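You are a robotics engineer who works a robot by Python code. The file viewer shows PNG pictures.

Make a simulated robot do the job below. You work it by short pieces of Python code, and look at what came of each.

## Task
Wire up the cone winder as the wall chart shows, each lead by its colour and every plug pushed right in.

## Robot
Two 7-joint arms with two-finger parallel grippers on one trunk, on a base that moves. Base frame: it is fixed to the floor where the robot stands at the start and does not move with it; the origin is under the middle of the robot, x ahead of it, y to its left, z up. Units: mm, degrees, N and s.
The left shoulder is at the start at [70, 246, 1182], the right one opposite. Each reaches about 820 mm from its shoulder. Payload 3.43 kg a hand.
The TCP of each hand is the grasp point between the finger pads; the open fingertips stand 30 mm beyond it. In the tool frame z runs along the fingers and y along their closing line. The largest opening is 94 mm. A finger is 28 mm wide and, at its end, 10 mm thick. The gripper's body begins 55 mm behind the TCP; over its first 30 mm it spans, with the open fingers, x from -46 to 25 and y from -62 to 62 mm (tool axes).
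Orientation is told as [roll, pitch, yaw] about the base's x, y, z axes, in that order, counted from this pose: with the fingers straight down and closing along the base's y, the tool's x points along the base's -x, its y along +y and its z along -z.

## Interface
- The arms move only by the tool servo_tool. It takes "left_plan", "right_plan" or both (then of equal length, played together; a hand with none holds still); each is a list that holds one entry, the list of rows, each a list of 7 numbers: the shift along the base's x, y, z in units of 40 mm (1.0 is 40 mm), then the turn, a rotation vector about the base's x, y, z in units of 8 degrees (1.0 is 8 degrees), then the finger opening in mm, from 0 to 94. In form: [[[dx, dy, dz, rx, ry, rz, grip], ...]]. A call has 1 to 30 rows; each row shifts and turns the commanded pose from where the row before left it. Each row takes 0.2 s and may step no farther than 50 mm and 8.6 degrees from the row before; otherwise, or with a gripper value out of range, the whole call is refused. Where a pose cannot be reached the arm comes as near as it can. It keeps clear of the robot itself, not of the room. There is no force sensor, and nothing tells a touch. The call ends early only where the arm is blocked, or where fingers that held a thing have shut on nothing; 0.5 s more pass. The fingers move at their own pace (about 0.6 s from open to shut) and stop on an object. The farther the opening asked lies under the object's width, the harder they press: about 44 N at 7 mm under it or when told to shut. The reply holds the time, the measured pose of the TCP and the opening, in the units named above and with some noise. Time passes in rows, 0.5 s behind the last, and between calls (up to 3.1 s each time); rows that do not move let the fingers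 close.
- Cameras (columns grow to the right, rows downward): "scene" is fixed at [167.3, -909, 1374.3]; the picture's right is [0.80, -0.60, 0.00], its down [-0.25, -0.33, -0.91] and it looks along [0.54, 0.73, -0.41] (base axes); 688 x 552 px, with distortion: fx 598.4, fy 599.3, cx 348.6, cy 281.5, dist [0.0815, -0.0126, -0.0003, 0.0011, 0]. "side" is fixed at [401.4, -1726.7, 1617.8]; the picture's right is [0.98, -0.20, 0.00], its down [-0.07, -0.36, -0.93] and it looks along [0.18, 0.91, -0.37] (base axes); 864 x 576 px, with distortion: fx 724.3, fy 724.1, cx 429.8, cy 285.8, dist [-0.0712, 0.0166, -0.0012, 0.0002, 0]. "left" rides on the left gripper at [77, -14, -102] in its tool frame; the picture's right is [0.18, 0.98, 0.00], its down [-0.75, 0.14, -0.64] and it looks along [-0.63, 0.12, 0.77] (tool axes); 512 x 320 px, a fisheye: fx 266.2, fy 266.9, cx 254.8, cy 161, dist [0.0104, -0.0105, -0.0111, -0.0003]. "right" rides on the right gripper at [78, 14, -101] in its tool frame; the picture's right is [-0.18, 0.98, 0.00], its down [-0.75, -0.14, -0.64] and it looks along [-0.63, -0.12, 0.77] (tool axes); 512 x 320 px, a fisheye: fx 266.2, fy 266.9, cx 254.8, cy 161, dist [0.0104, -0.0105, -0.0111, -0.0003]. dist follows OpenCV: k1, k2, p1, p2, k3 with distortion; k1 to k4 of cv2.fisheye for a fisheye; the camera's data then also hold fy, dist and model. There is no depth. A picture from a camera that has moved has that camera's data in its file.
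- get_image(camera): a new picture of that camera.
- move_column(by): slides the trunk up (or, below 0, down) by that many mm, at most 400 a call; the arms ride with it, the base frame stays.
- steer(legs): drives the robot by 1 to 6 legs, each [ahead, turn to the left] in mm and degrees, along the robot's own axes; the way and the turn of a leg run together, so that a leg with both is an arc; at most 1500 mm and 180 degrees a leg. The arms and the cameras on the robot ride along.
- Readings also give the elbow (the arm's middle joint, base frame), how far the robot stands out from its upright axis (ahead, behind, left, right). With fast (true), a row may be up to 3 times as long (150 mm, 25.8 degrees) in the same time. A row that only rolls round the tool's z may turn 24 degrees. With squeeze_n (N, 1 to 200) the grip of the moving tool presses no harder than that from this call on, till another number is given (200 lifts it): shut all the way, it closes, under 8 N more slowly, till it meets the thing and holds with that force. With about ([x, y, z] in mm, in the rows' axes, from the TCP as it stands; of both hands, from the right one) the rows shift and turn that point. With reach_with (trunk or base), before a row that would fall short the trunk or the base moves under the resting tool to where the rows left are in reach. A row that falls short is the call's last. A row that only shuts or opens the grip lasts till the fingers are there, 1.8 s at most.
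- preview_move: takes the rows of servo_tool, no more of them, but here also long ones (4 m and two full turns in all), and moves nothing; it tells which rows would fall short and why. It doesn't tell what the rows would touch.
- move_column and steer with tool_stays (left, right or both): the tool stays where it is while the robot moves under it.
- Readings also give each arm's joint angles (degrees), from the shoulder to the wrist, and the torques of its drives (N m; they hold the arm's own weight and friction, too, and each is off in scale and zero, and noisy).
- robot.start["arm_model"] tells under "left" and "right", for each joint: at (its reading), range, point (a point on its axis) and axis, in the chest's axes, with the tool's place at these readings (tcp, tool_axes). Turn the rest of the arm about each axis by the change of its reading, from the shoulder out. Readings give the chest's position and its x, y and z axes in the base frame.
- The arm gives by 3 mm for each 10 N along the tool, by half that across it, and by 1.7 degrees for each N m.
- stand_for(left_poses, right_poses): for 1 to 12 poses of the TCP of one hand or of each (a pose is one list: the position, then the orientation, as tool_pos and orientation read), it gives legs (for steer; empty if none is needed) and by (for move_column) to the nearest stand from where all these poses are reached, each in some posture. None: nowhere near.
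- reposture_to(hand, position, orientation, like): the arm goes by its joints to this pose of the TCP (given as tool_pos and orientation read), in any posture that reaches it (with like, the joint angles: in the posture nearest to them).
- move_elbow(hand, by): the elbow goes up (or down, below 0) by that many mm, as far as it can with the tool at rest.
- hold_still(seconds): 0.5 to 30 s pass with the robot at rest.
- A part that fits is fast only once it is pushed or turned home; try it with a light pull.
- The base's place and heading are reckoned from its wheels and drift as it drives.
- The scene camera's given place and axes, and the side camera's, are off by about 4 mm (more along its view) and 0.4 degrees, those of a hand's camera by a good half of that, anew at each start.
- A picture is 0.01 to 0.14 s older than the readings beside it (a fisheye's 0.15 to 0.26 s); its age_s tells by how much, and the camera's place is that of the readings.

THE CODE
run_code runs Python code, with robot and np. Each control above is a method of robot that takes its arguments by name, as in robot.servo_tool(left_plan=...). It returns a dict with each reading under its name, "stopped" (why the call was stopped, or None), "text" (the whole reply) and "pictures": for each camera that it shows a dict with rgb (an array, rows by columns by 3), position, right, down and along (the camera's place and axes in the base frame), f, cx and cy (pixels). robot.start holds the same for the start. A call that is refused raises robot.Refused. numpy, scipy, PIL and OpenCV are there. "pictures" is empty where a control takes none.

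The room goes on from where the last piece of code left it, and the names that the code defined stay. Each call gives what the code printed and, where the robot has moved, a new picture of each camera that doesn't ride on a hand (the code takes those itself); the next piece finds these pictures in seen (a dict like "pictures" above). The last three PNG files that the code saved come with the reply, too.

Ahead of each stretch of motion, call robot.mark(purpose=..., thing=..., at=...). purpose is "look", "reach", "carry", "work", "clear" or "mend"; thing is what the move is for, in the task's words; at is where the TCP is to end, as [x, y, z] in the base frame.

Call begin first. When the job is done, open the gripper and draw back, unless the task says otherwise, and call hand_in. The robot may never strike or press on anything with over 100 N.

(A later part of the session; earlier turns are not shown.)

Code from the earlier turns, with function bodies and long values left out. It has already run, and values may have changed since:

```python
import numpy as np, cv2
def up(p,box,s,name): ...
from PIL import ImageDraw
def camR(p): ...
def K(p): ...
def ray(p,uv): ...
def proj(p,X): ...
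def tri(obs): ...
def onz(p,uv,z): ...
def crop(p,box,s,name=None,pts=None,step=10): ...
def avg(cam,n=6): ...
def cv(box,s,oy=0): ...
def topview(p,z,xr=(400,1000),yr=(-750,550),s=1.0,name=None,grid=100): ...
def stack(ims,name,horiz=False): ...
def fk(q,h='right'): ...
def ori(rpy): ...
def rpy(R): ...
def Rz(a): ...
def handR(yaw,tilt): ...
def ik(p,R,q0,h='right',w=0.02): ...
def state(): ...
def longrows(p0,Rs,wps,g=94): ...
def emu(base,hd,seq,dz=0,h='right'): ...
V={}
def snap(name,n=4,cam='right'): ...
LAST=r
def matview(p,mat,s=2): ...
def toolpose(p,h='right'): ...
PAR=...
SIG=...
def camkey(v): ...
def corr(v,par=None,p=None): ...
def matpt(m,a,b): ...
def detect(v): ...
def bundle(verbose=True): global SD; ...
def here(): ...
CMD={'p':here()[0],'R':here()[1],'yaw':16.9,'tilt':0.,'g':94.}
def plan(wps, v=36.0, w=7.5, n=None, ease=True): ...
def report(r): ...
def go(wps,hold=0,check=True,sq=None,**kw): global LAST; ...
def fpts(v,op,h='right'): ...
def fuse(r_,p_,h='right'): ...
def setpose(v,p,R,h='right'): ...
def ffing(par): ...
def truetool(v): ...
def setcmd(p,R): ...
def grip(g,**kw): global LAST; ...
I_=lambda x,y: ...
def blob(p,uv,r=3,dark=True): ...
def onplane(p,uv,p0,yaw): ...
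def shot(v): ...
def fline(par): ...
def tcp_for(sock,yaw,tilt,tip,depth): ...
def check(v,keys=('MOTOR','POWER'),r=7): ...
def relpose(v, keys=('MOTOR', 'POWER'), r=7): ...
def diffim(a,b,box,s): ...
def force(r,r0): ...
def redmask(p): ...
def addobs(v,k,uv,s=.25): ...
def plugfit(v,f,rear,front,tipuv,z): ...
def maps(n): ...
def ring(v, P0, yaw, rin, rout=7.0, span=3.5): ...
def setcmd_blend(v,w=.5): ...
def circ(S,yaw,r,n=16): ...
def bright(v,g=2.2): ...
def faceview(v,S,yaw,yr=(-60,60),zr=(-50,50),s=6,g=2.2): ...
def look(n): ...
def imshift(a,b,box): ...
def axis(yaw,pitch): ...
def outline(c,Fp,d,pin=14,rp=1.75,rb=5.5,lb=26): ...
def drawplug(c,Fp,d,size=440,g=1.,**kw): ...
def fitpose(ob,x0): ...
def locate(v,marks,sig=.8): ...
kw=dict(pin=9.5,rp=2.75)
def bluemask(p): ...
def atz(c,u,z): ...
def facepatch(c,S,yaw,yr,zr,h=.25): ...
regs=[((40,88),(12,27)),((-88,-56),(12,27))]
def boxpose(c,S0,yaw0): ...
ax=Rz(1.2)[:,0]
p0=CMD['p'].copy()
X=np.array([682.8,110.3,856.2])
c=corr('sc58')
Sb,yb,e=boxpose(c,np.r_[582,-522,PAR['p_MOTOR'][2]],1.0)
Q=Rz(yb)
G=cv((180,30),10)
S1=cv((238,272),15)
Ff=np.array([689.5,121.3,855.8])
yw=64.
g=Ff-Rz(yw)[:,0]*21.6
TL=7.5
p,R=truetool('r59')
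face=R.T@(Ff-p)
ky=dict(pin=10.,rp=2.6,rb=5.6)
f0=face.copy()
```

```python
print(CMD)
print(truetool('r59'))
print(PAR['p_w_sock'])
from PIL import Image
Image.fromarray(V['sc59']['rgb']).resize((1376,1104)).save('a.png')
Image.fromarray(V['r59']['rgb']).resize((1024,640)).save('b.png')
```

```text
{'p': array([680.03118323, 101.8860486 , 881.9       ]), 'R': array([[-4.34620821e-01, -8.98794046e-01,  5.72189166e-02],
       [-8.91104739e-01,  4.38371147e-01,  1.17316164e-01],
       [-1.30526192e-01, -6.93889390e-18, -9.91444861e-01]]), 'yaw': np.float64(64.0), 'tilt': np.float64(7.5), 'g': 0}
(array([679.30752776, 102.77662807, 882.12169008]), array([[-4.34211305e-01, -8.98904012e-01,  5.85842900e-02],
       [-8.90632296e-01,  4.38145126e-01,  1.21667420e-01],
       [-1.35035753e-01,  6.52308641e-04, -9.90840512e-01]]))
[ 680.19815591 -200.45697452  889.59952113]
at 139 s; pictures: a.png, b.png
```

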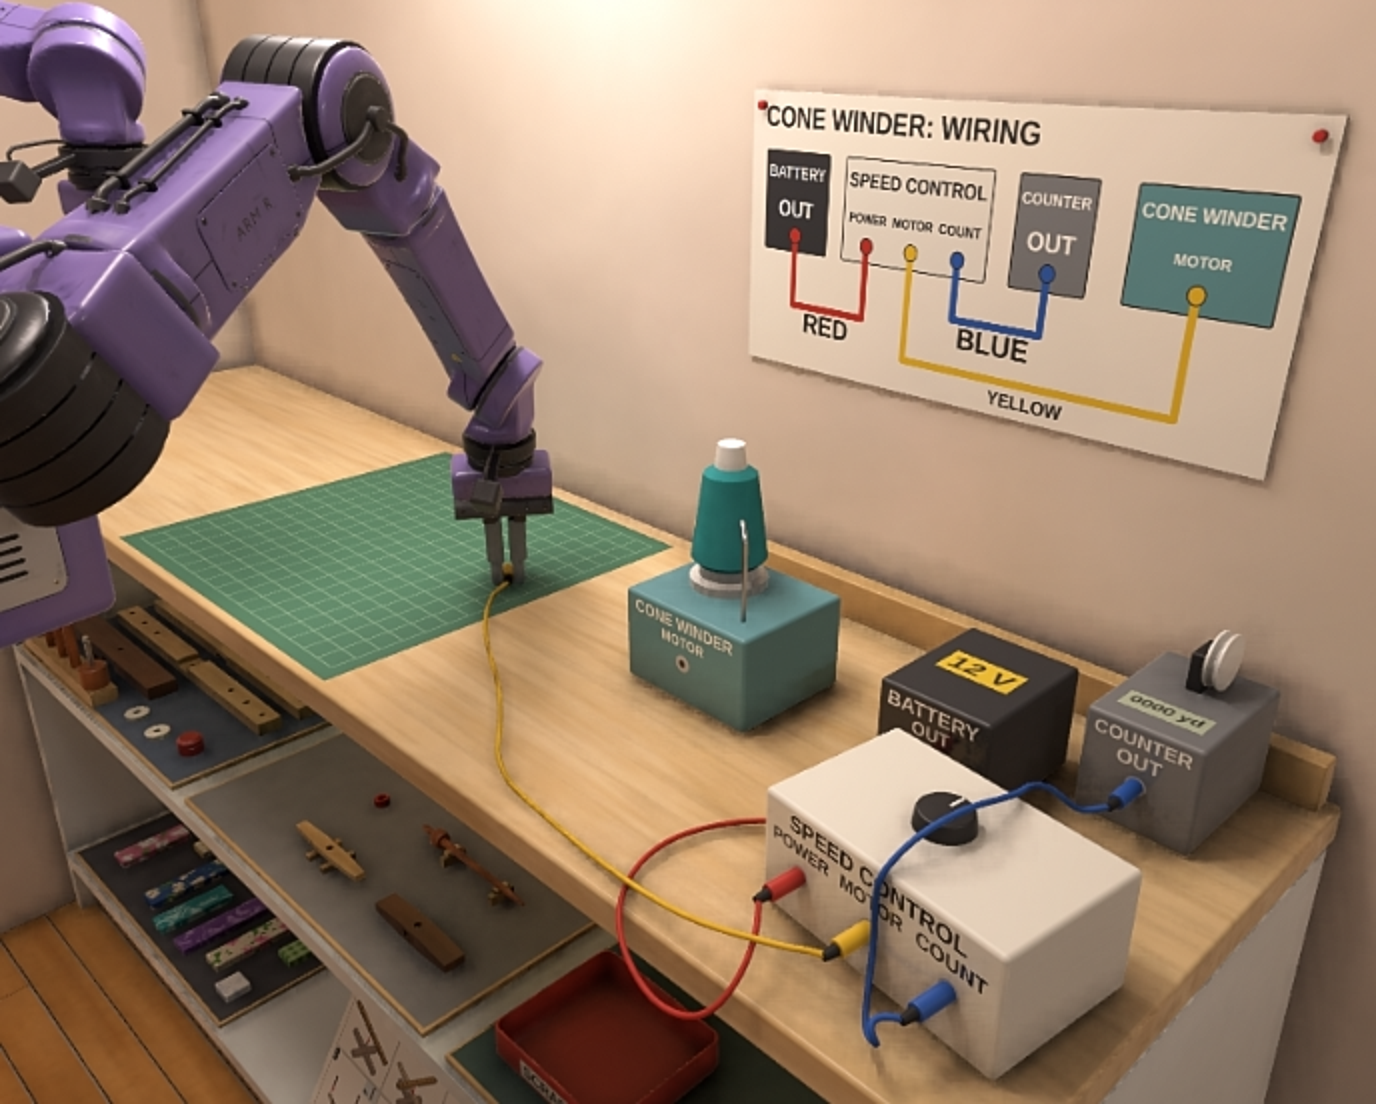

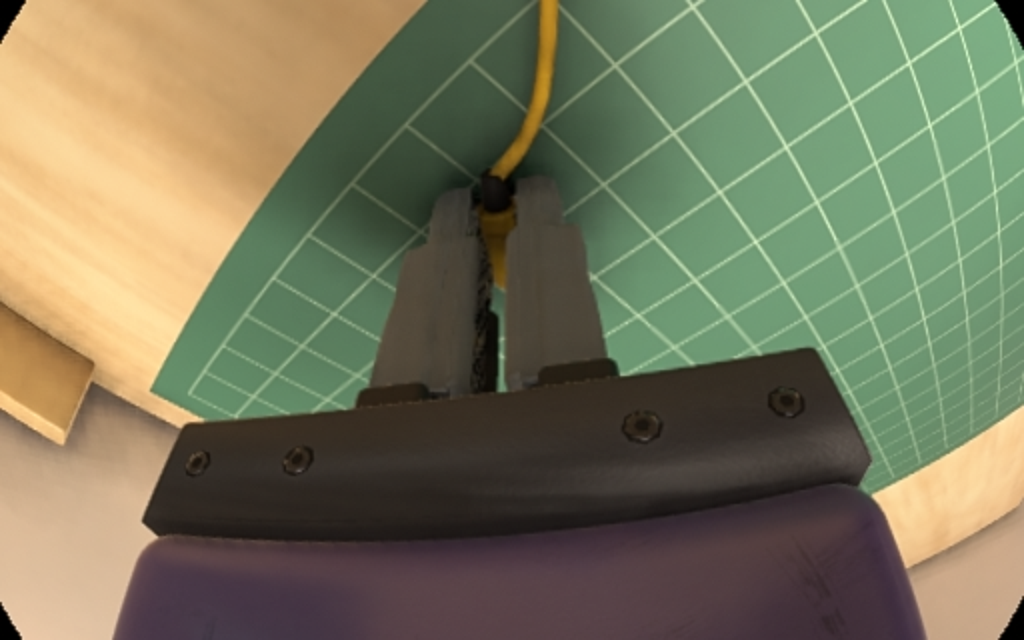

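```python
print([k for k in V.keys()])
ims=[crop(V['sc59'],(300,205,430,375),5),crop(V['sd59'],(380,220,490,360),6)]
stack(ims,'a.png',True)
Image.fromarray(V['sd59']['rgb']).resize((1296,864)).save('b.png')
for k in V:
    if k[0]=='r' and k[1:].isdigit():
        p,R=truetool(k);print(k,p.round(0),np.round(rpy(R),0), end=' | ')
```

```text
['r0', 'r1', 'l1', 'sc0', 'sd0', 'l0', 'sc1', 'sd1', 'r2', 'sc2', 'sd2', 'rT', 'r3', 'r4', 'sc3', 'r5', 'sc5', 'sd5', 'l2', 'r6', 'sc6', 'sd6', 'r7', 'sc7', 'sd7', 'r8', 'sc8', 'sd8', 'r9', 'sc9', 'sd9', 'r10', 'sc10', 'sd10', 'r11', 'r12', 'sc12', 'sd12', 'r13', 'sc13', 'r14', 'sc14', 'r15', 'sc15', 'l15', 'r16', 'sc16', 'l16', 'r17', 'sc17', 'l17', 'r18', 'sc18', 'sd18', 'r19', 'sc19', 'r20', 'sc20', 'sd20', 'r21', 'sc21', 'sd21', 'r22', 'sc22', 'sd22', 'r23', 'sc23', 'sd23', 'r24', 'sc24', 'sd24', 'r25', 'r26', 'sc26', 'sd26', 'l26', 'r27', 'sc27', 'sd27', 'r28', 'sc28', 'sd28', 'r29', 'sc29', 'sd29', 'r30', 'sc30', 'sd30', 'r31', 'sc31', 'sd31', 'r32', 'r33', 'sc33', 'sd33', 'r34', 'sc34', 'sd34', 'r35', 'sc35', 'sd35', 'r36', 'sc36', 'sd36', 'r37', 'r38', 'sc38', 'sd38', 'l38', 'r39', 'sc39', 'sd39', 'r40', 'sc40', 'sd40', 'r41', 'sc41', 'sd41', 'r42', 'sc42', 'sd42', 'r43', 'sc43', 'sd43', 'r44', 'r45', 'sc45', 'sd45', 'r46', 'sc46', 'sd46', 'r47', 'sc47', 'sd47', 'r48', 'sc48', 'sd48', 'r49', 'sc49', 'sd49', 'r50', 'sc50', 'sd50', 'r51', 'sc51', 'sd51', 'r52', 'sc52', 'sd52', 'l52', 'r53', 'sc53', 'sd53', 'r54', 'sc54', 'sd54', 'r55', 'sc55', 'sd55', 'r56', 'sc56', 'sd56', 'r57', 'r58', 'sc58', 'sd58', 'r59', 'sc59', 'sd59']
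r0 [ 376. -200. 1214.] [ 0. -0. -0.] | r1 [ 539.  -65. 1214.] [ 0. -0. 17.] | r2 [603. -15. 932.] [   0.   -0. -174.] | r3 [607. -13. 880.] [  -0.   -0. -172.] | r4 [607. -13. 880.] [  -0.    0. -172.] | r5 [ 530. -586.  912.] [0. 0. 2.] | r6 [ 550. -585.  914.] [0. 0. 2.] | r7 [ 556. -584.  913.] [-0.  0.  2.] | r8 [ 558. -585.  914.] [-0.  0.  2.] | r9 [ 558. -585.  914.] [-0. -0.  2.] | r10 [ 559. -585.  913.] [-0. -0.  2.] | r11 [ 557. -585.  914.] [0. 0. 2.] | r12 [ 532. -472. 1001.] [-1.  0. 14.] | r13 [ 590. -114.  924.] [-0.  0. 87.] | r14 [ 589. -115.  881.] [ 0.  0. 88.] | r15 [560.  98. 904.] [-0. -0. 90.] | r16 [566. 250. 906.] [-0. -0. 90.] | r17 [ 619.  259. 1269.] [  0. -30.  85.] | r18 [ 702. -351.  937.] [0. 0. 8.] | r19 [ 758. -436. 1015.] [0. 0. 0.] | r20 [ 714. -421.  913.] [-0.  0.  8.] | r21 [ 723. -420.  915.] [0. 0. 8.] | r22 [ 728. -420.  914.] [0. 1. 8.] | r23 [ 728. -420.  915.] [0. 1. 8.] | r24 [ 727. -420.  915.] [ 0. -1.  8.] | r25 [ 727. -419.  914.] [ 0. -0.  8.] | r26 [ 567. -202.  922.] [  0. -10.  73.] | r27 [ 566. -200.  882.] [-0. -5. 72.] | r28 [ 755. -582.  934.] [ -0. -10.   8.] | r29 [ 764. -536.  914.] [ 0. -5.  9.] | r30 [ 774. -533.  915.] [-0. -5.  9.] | r31 [ 785. -533.  916.] [-0. -5.  9.] | r32 [ 786. -532.  917.] [-0. -5.  9.] | r33 [ 781. -532.  912.] [ -0. -15.   9.] | r34 [ 811. -528.  912.] [  0. -14.   9.] | r35 [ 811. -528.  912.] [  0. -14.   9.] | r36 [ 811. -528.  911.] [  0. -15.   8.] | r37 [ 809. -529.  909.] [ -0. -15.   8.] | r38 [610. -30. 922.] [-0.  0. 61.] | r39 [608. -30. 882.] [ 0.  0. 65.] | r40 [ 534. -467.  916.] [-0. -0.  3.] | r41 [ 549. -466.  915.] [0. 0. 3.] | r42 [ 556. -464.  916.] [0. 1. 3.] | r43 [ 555. -464.  915.] [-0. -0.  2.] | r44 [ 554. -466.  914.] [0. 0. 2.] | r45 [619. 148. 918.] [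  0.  -6. -90.] | r46 [623. 146. 883.] [ -0.  -6. -90.] | r47 [ 534. -456.  943.] [-0. -6.  2.] | r48 [ 537. -526.  915.] [ 0. -6.  2.] | r49 [ 549. -523.  915.] [-0. -6.  2.] | r50 [ 555. -523.  916.] [-0. -5.  2.] | r51 [ 557. -523.  916.] [-0. -5.  2.] | r52 [ 556. -523.  915.] [-0. -6.  2.] | r53 [ 553. -522.  917.] [-0. -6.  2.] | r54 [ 554. -522.  913.] [-0. -6.  1.] | r55 [ 553. -523.  915.] [-0. -5.  1.] | r56 [ 560. -522.  914.] [-0. -5.  1.] | r57 [ 558. -523.  915.] [-0. -6.  1.] | r58 [678. 103. 921.] [ 0. -8. 64.] | r59 [679. 103. 882.] [ 0. -8. 64.] |
at 139 s; pictures: a.png, b.png
```

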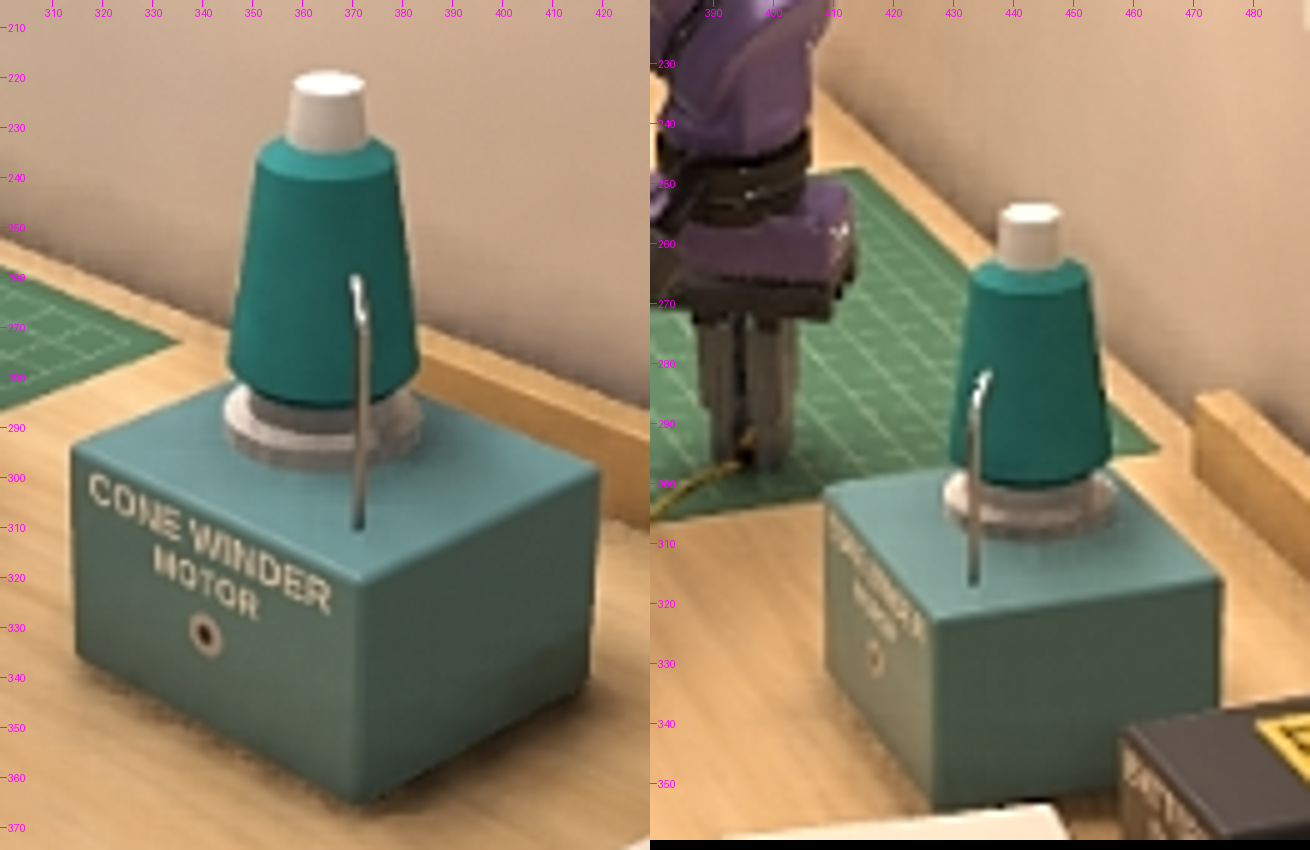

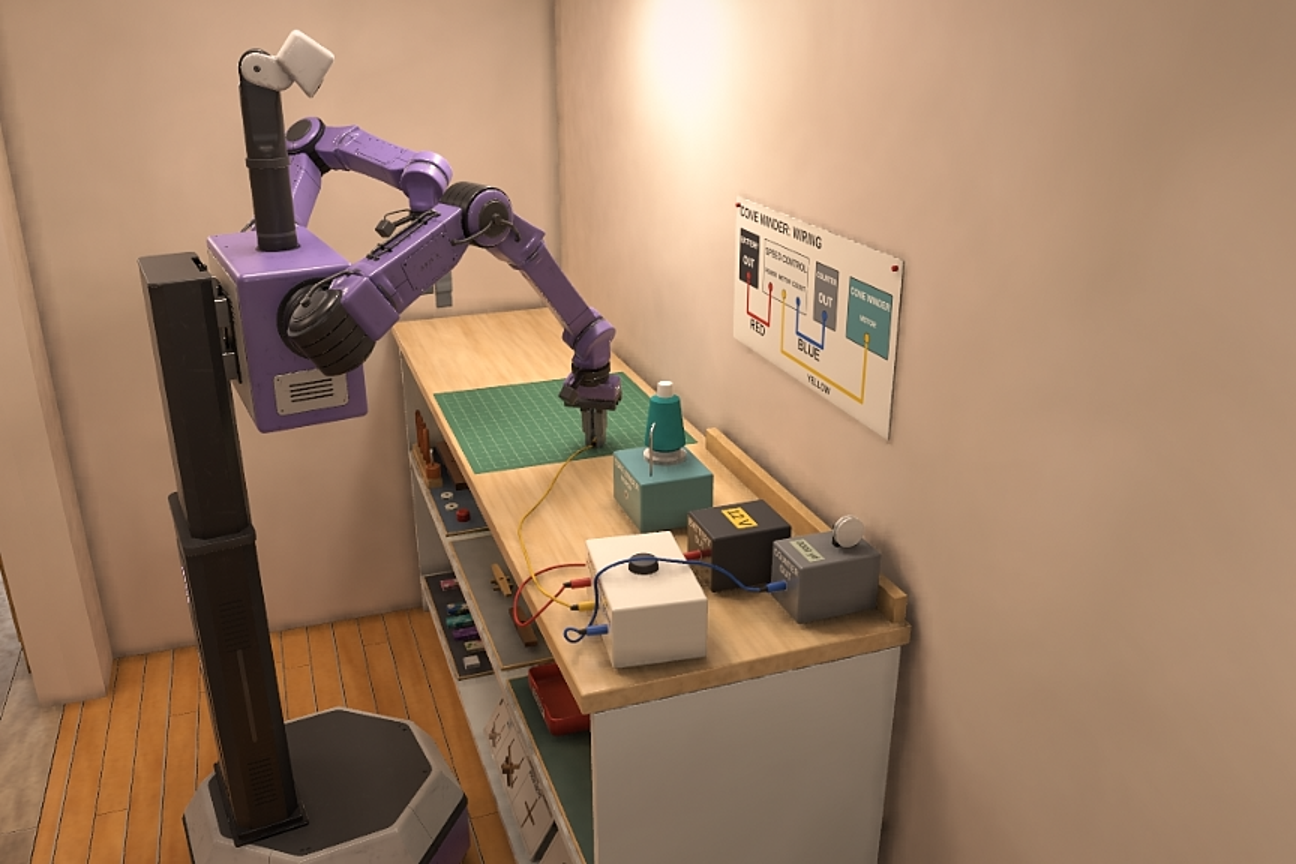

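```python
S=PAR['p_w_sock'].copy();S[2]=889.4;YW=7.6;TL=7.76
for a,b in [((371.3,310),(433.3,316.5)),((372,268),(433.6,286)),((370.5,260.5),(435.5,282))]:
    X,e=tri([(corr('sc59'),a),(corr('sd59'),b)]);print(X,e,(Rz(YW).T@(X-S)).round(1))
def gb(v,rv,s,h=60):
    p,R=truetool(rv);c=corr(v)
    m=proj(c,p+R@[0,0,-60])[0];box=(int(m[0])-h,int(m[1])-h,int(m[0])+h,int(m[1])+h)
    im=crop(c['rgb']*1.6,box,s);d=ImageDraw.Draw(im)
    for z in (-55,-85):
        P=np.array([[-46,-62,z],[25,-62,z],[25,62,z],[-46,62,z]])@R.T+p
        d.polygon([tuple(x) for x in (proj(c,P)-box[:2]+.5)*s],outline=(0,255,0))
    return im
stack([gb('sc6','r6',4,90),gb('sd6','r6',6)],'a.png',True)
stack([gb('sc46','r46',6),gb('sc2','r2',6)],'b.png',True)
face=np.array([-17.3,0,28.9]);tip=face+10.3*np.array([-np.cos(np.radians(TL)),0,np.sin(np.radians(TL))])
w=tcp_for(S,YW,TL,tip,10.3);R=handR(YW,TL)
for P in [[-46,-62,-55],[-46,-62,-85],[-25,-62,-55],[-46,0,-55]]:
    print(P,(Rz(YW).T@(w[:3]+R@P-S)).round(1))
```

```text
[ 711.  -242.3  937.8] [0.0, 0.0] [ 25.  -45.5  48.4]
[ 712.  -240.3 1011.2] [1.0, 1.0] [ 26.3 -43.7 121.8]
[ 719.3 -227.1 1016.4] [0.1, 0.1] [ 35.2 -31.6 127. ]
[-46, -62, -55] [ 17.1 -62.   87. ]
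[-46, -62, -85] [ 13.1 -62.  116.7]
[-25, -62, -55] [ -3.7 -62.   84.2]
[-46, 0, -55] [17.1  0.  87. ]
at 139 s; pictures: a.png, b.png
```

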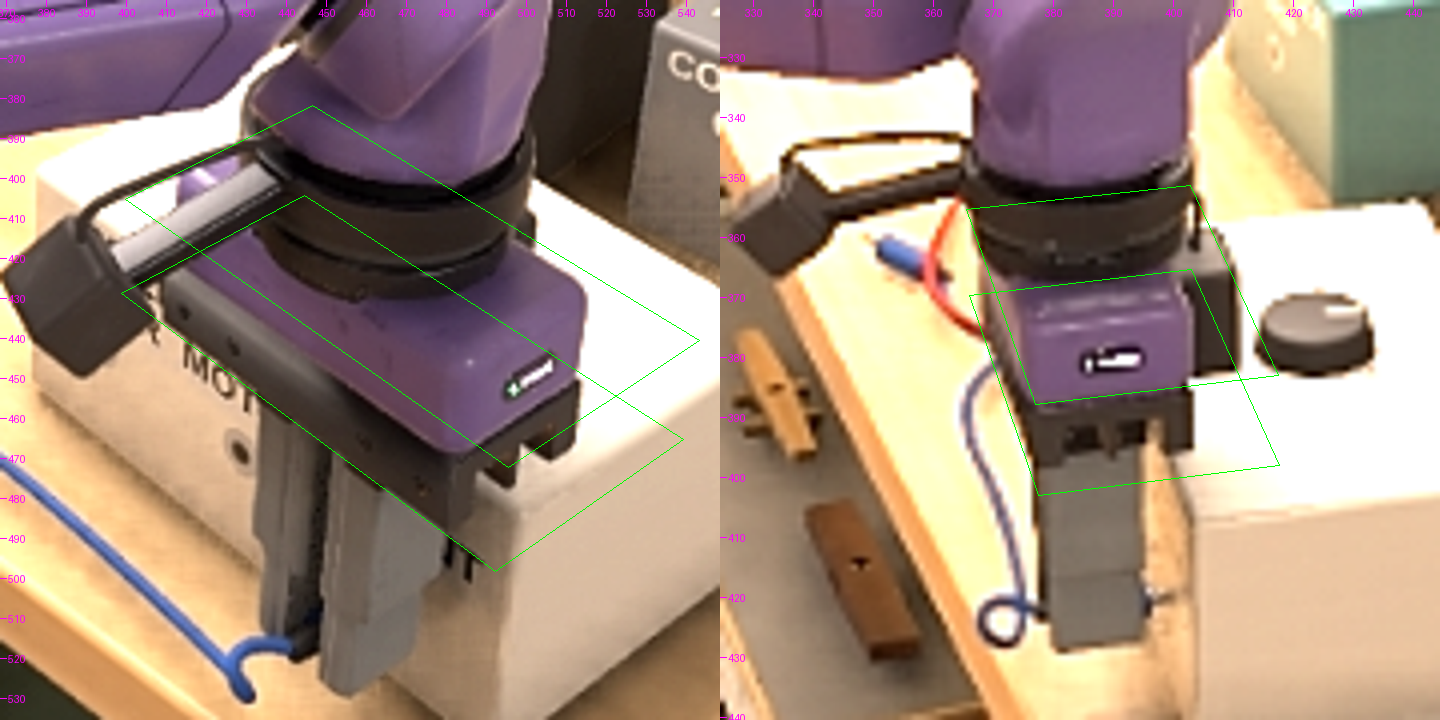

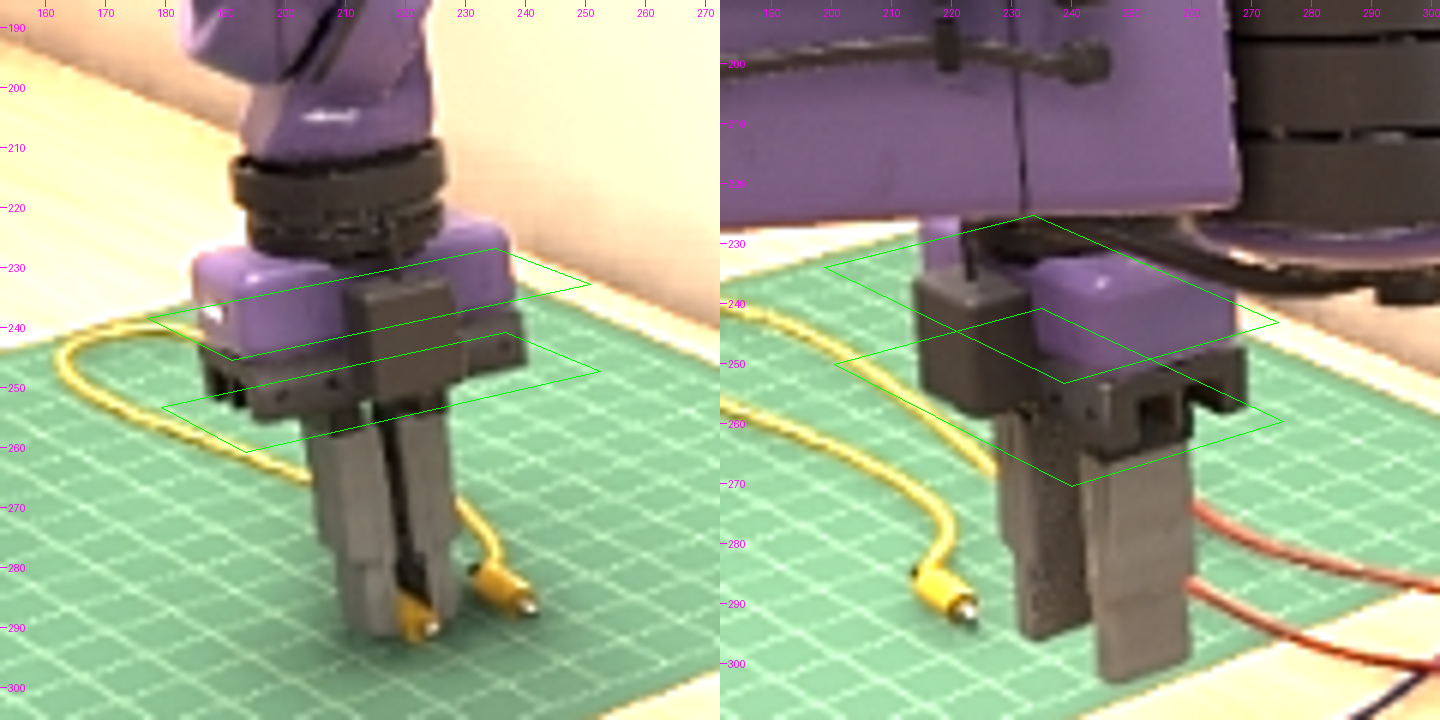

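```python
w=tcp_for(S,YW,TL,tip,-18);w[:3]+=Rz(YW)[:,1]*62;w[2]=938;print(w)
robot.mark(purpose='carry',thing='yellow plug to the cone winder MOTOR socket',at=[float(a) for a in tcp_for(S,YW,TL,tip,-5)[:3]])
go([(672,88,915,61,7.76,0),(636,-20,944,34,7.76,0),np.r_[w,0]],hold=3)
look(60)
p,R,c=locate('r60',[(S,7.7,3.2)]);print(p,rpy(R),CMD['p'],p-CMD['p'])
Image.fromarray(V['r60']['rgb']).resize((1280,800),Image.BICUBIC).save('a.png')
faceview(c,S,YW,yr=(-85,85),g=1.8).save('b.png')
```

```text
[ 623.08795566 -145.52763891  938.            7.6           7.76      ]
t 141.8 stopped None | cmd [ 623.1 -145.5  938. ] 7.6 7.8 | cam [ 626.  -145.3  938.6] [-0.14 -7.92  7.85] | read [625.4, -145.0, 937.0] [0.1, -7.9, 7.9] open 10.6
   q [149.3, -1.1, -9.6, 124.4, 23.2, -21.1, -9.8] tau [11.48, -1.52, -0.98, -4.59, 0.02, 0.09, -0.01] elbow [427.0, -149.8, 1414.6] chest [123.8, 16.9, 1180.7] [124.2, 18.5, 16.9]
pred [182.5 154.4] seen [182.3 155.2] 0.98
shift [-0.33  0.14 -0.39]
[ 625.47533153 -145.3742637   937.58714738] [-0.0450267  -7.91632528  7.92412558] [ 623.08795566 -145.52763891  938.        ] [ 2.38737587  0.15337521 -0.41285262]
at 142 s; pictures: scene, side, a.png, b.png
```

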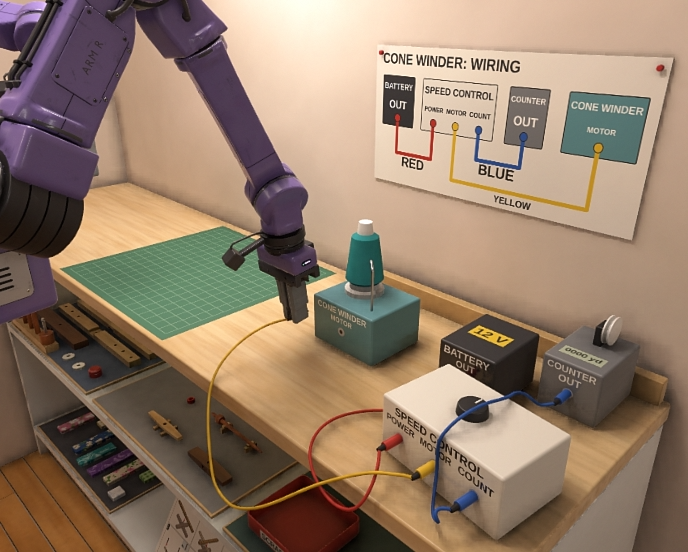

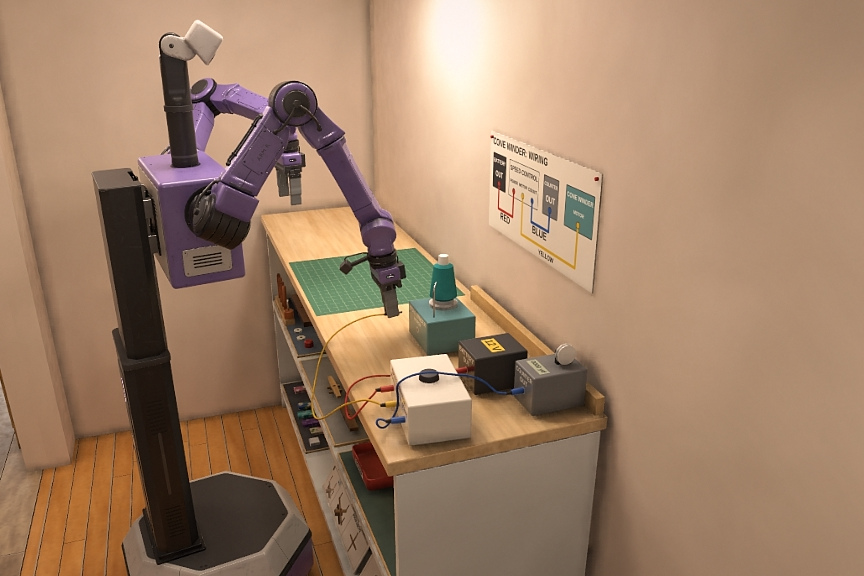

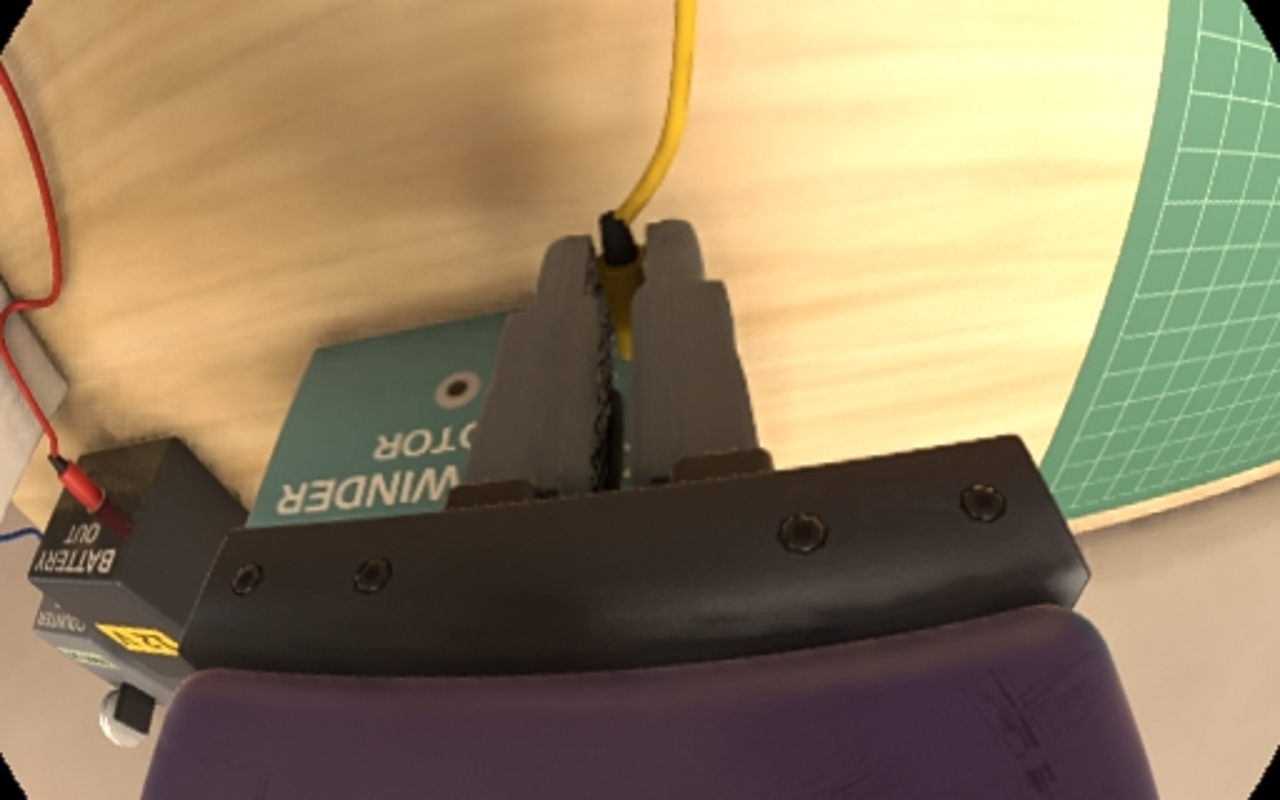

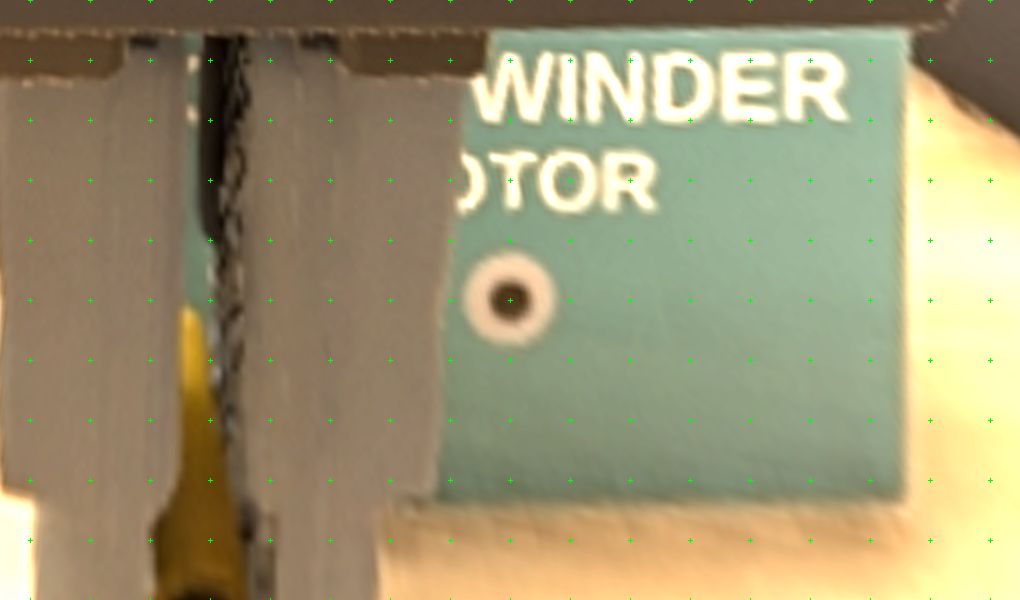

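```python
ims=[]
for v in ('r59','r60'):
    p_,R_=truetool(v);ax=R_@np.array([-np.cos(np.radians(TL)),0,np.sin(np.radians(TL))])
    ims.append(drawplug(corr(v),p_+R_@face,ax,500,2.,**ky))
stack(ims,'a.png',True)
ims=[]
for v in ('sc60','sd60'):
    cc=corr(v);u=proj(cc,p+R@tip)[0];ims.append(crop(cc,(int(u[0])-28,int(u[1])-18,int(u[0])+12,int(u[1])+18),14,pts=proj(cc,[p+R@tip])))
stack(ims,'b.png',True)
imshift('r59','r60',(240,84,254,112))
```

```text
r59 -> r60 px 4.800000000000001 8.0 q 0.64
at 142 s; pictures: a.png, b.png
```

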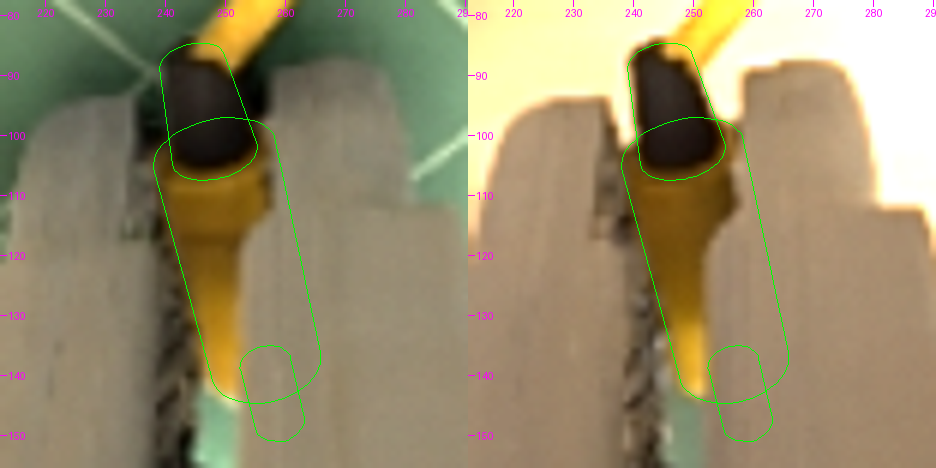

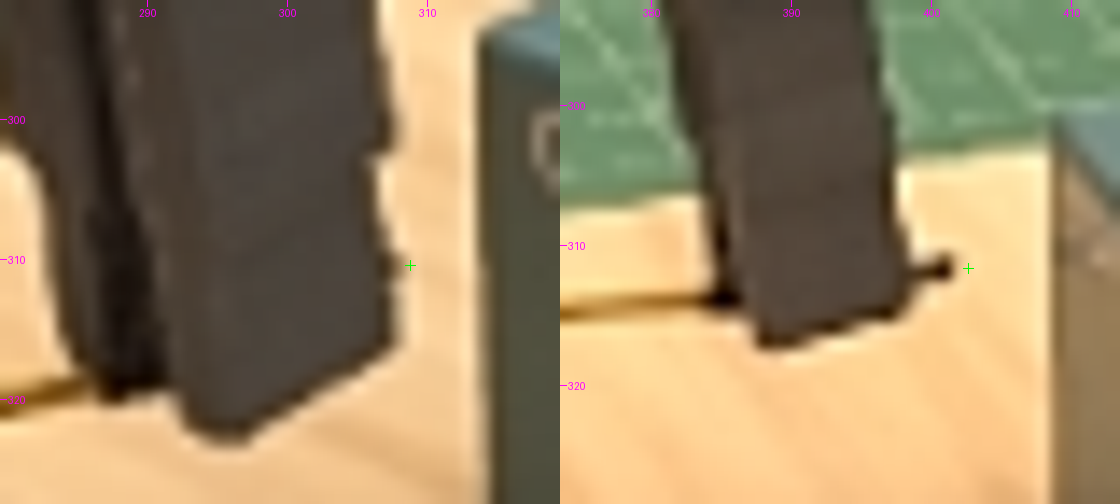

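```python
C60=c;setcmd(p,R)
w=tcp_for(S,YW,TL,tip,-4);w1=tcp_for(S,YW,TL,tip,-11);w1[:3]+=Rz(YW)[:,1]*8+[0,0,3]
go([np.r_[w1,0],np.r_[w,0]],n=6,hold=3)
look(61);FREE=LAST
p,R=truetool('r61');print((Rz(YW).T@(p+R@tip-S)).round(2),rpy(R))
stack([faceview(C60,S,YW,yr=(-85,85),g=1.8),faceview('r61',S,YW,yr=(-85,85),g=1.8)],'a.png')
ims=[]
for v in ('sc61','sd61'):
    cc=corr(v);u=proj(cc,S)[0];ims.append(crop(cc['rgb']*1.8,(int(u[0])-28,int(u[1])-18,int(u[0])+12,int(u[1])+18),14,pts=proj(cc,[p+R@tip,S])))
stack(ims,'b.png',True)
```

```text
t 143.7 stopped None | cmd [ 645.2 -205.1  915.7] 7.6 7.8 | cam [ 643.1 -206.3  915.8] [-0.11 -7.9   7.35] | read [642.1, -205.4, 916.0] [0.0, -7.9, 7.4] open 10.6
   q [145.0, 8.3, -16.4, 120.5, 18.6, -18.9, -16.8] tau [12.06, -3.13, -0.62, -4.17, 0.04, 0.14, -0.01] elbow [453.3, -193.2, 1397.0] chest [123.7, 16.7, 1180.7] [124.2, 18.5, 16.9]
[-6.59 -0.85  0.35] [-0.06428249 -7.90689286  7.40243711]
at 144 s; pictures: scene, side, a.png, b.png
```

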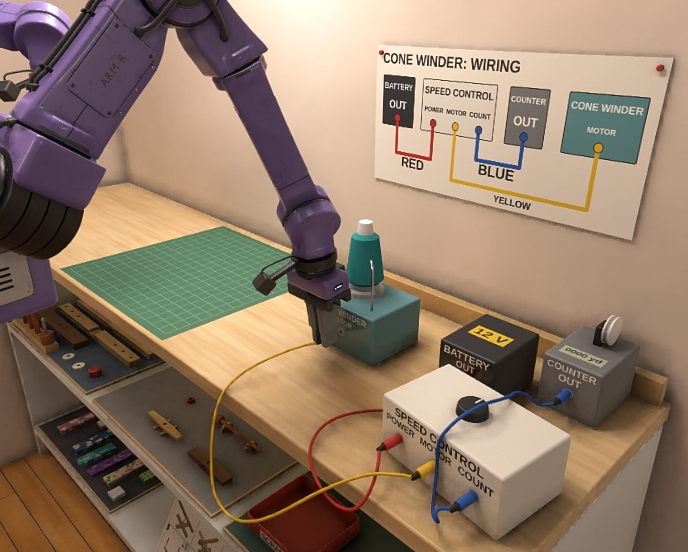

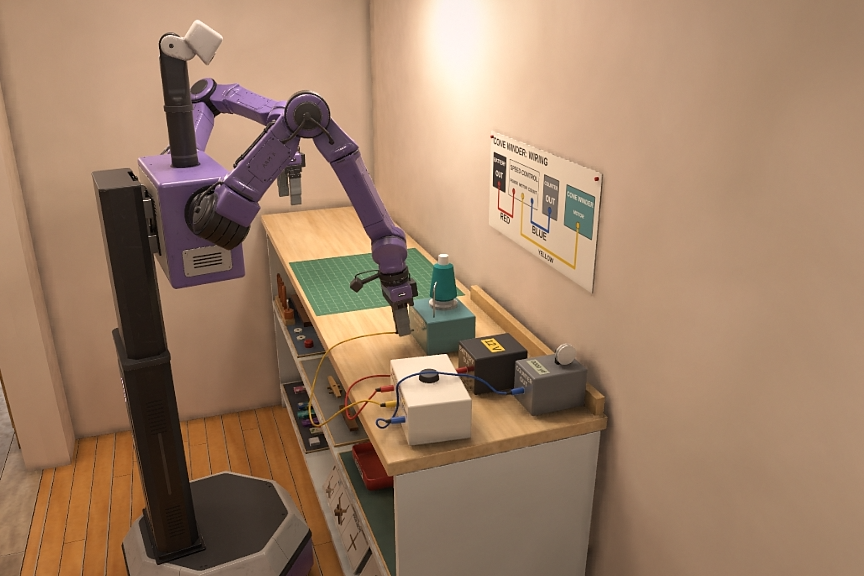

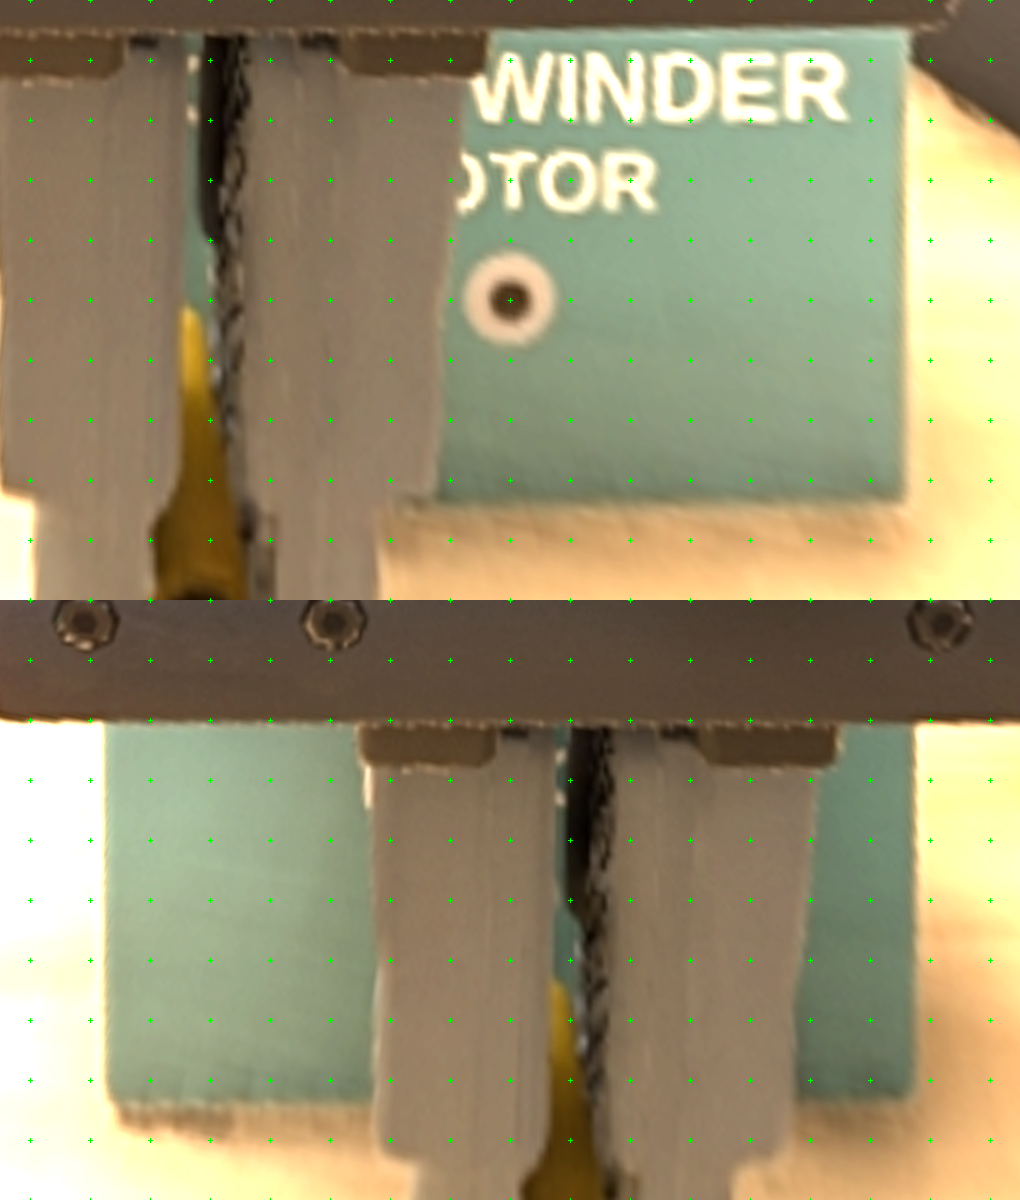

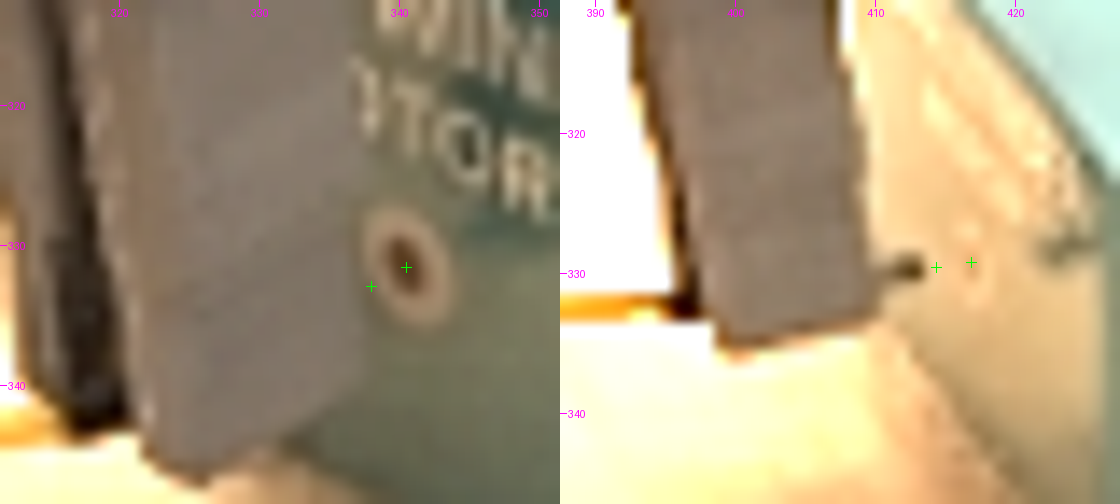

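```python
p=p+Rz(YW)[:,1]*0.2;setcmd(p,R)
w=tcp_for(S,YW,TL,tip,8)
robot.mark(purpose='work',thing='push the yellow plug into the cone winder MOTOR socket',at=[float(a) for a in tcp_for(S,YW,TL,tip,11)[:3]])
go([np.r_[tcp_for(S,YW,TL,tip,-2),0],np.r_[w,0]],n=6,hold=2)
look(62);force(LAST,FREE)
def show(n):
    p,R=truetool('r%d'%n);print((Rz(YW).T@(p+R@tip-S)).round(2),rpy(R))
    ax=R@np.array([-np.cos(np.radians(TL)),0,np.sin(np.radians(TL))])
    stack([faceview('r%d'%n,S,YW,yr=(-85,85),g=1.8),drawplug(corr('r%d'%n),p+R@face,ax,500,2.,**ky)],'a.png',True)
    ims=[]
    for v in ('sc%d'%n,'sd%d'%n):
        cc=corr(v);u=proj(cc,S)[0];ims.append(crop(cc['rgb']*1.5,(int(u[0])-28,int(u[1])-18,int(u[0])+12,int(u[1])+18),14,pts=proj(cc,[p+R@tip,S])))
    stack(ims,'b.png',True)
    imshift('sc59','sc%d'%n,(362,312,424,368))
show(62)
```

```text
t 145.4 stopped None | cmd [ 657.1 -203.5  915.7] 7.6 7.8 | cam [ 654.6 -204.   915.7] [-0.03 -7.44  7.44] | read [655.0, -205.1, 916.4] [0.0, -7.5, 7.5] open 10.6
   q [143.2, 8.1, -16.0, 117.0, 19.2, -21.7, -15.3] tau [13.48, -3.96, -0.48, -7.39, 0.16, 1.12, 0.01] elbow [461.4, -186.2, 1393.8] chest [121.5, 17.3, 1181.1] [124.2, 18.4, 16.9]
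force by hand (along, left, up) [ 5.3 -0.4  0.8]
[ 5.51 -0.6   0.32] [ 0.02601428 -7.45988399  7.47455145]
sc59 -> sc62 px 0.0 -0.20000000000000018 q 0.93
at 145 s; pictures: scene, side, a.png, b.png
```

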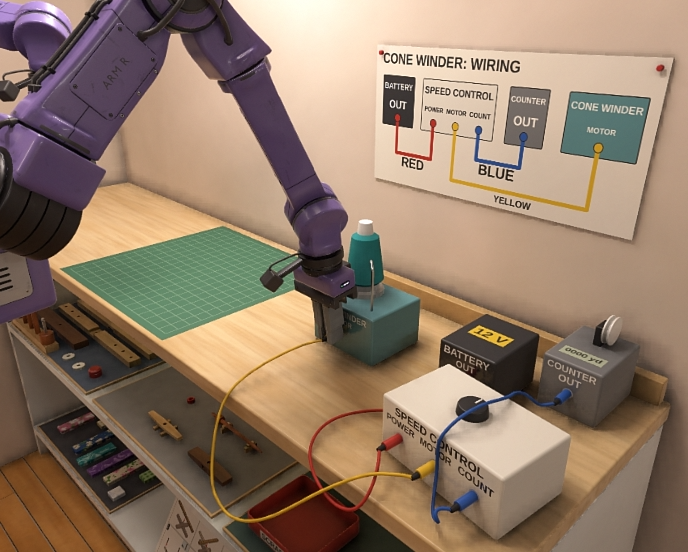

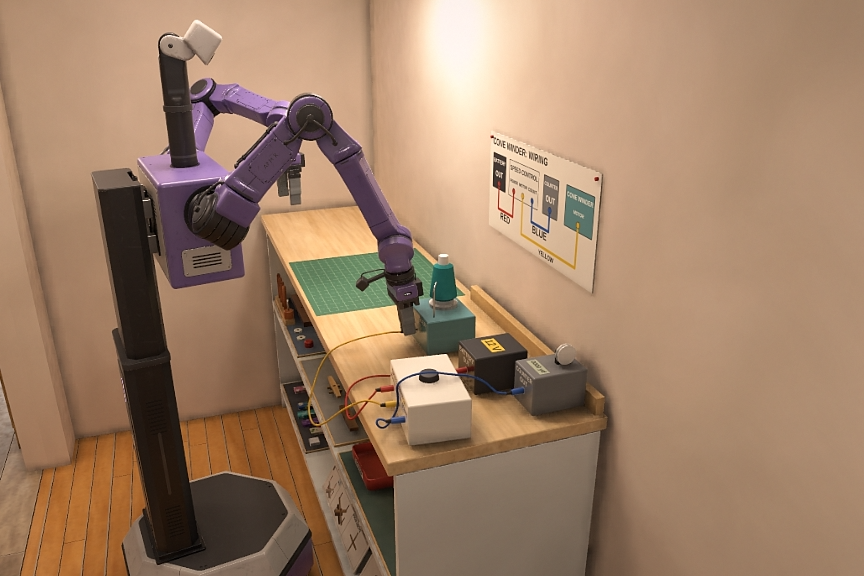

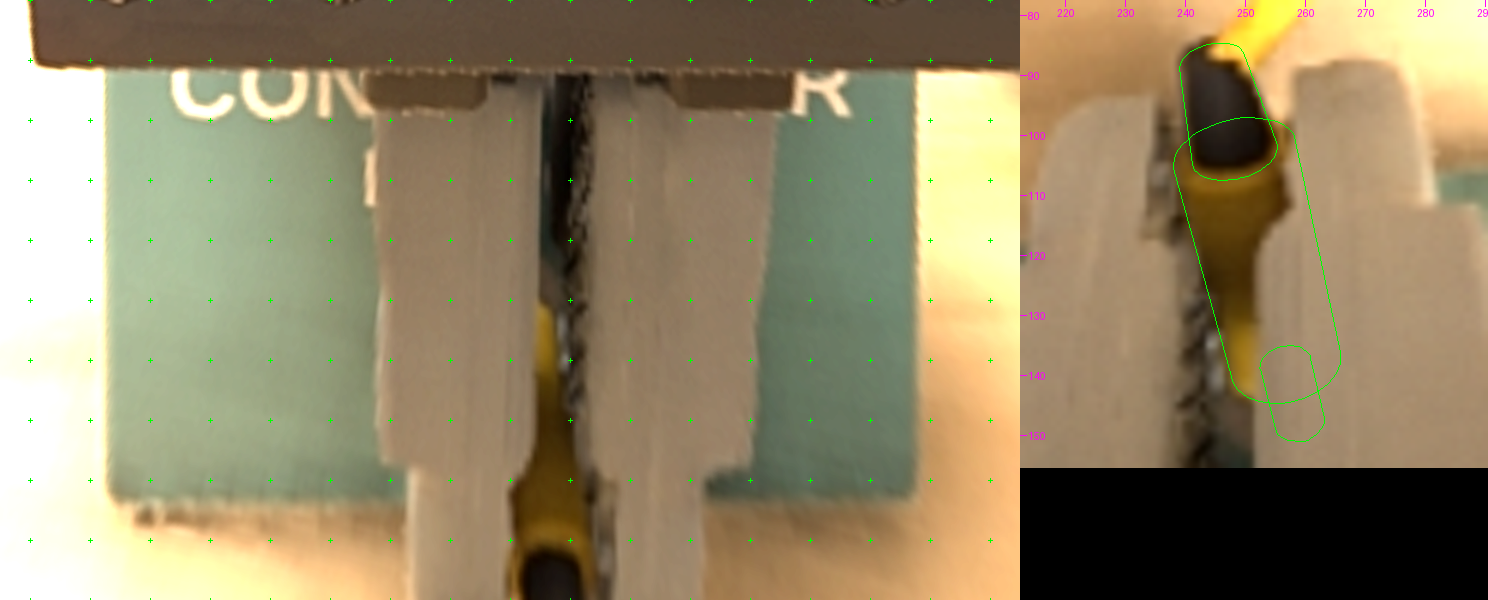

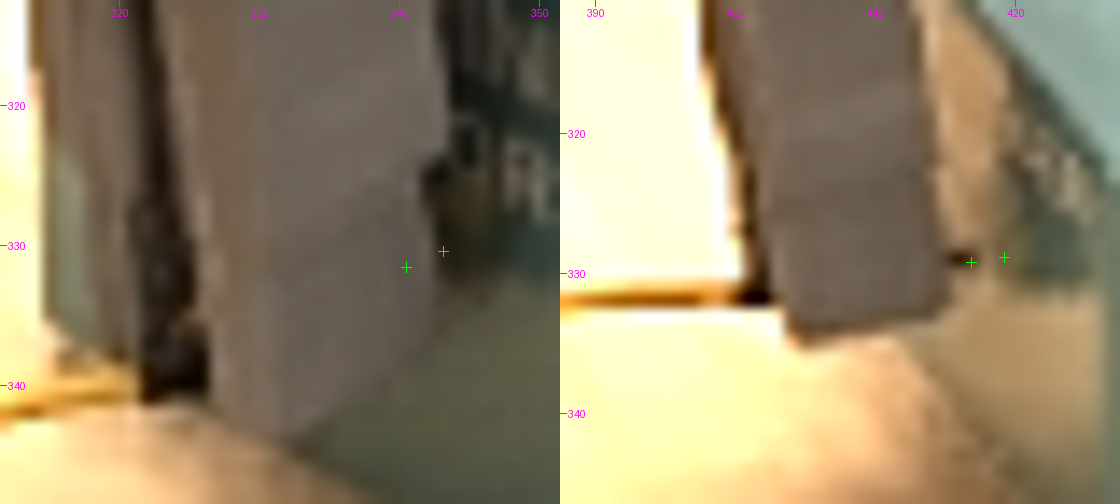

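```python
w=tcp_for(S,YW,TL+0.6,tip,18)
go([np.r_[w,0]],n=5,hold=2)
look(63);force(LAST,FREE);show(63)
```

```text
t 146.9 stopped None | cmd [ 666.7 -202.3  915.4] 7.6 8.4 | cam [ 660.6 -204.3  915.9] [-0.11 -6.99  7.6 ] | read [660.3, -202.5, 915.9] [-0.1, -7.1, 7.6] open 10.6
   q [142.1, 7.8, -15.9, 115.1, 19.5, -23.4, -14.4] tau [16.01, -4.47, 0.54, -12.32, 0.53, 2.53, 0.01] elbow [464.2, -187.2, 1387.0] chest [119.3, 17.2, 1182.2] [124.2, 18.4, 16.8]
force by hand (along, left, up) [13.7  1.5  2.1]
[10.71 -0.14  0.22] [-0.06865347 -7.0189399   7.59610477]
sc59 -> sc63 px 0.0 -0.09999999999999964 q 0.92
at 147 s; pictures: scene, side, a.png, b.png
```

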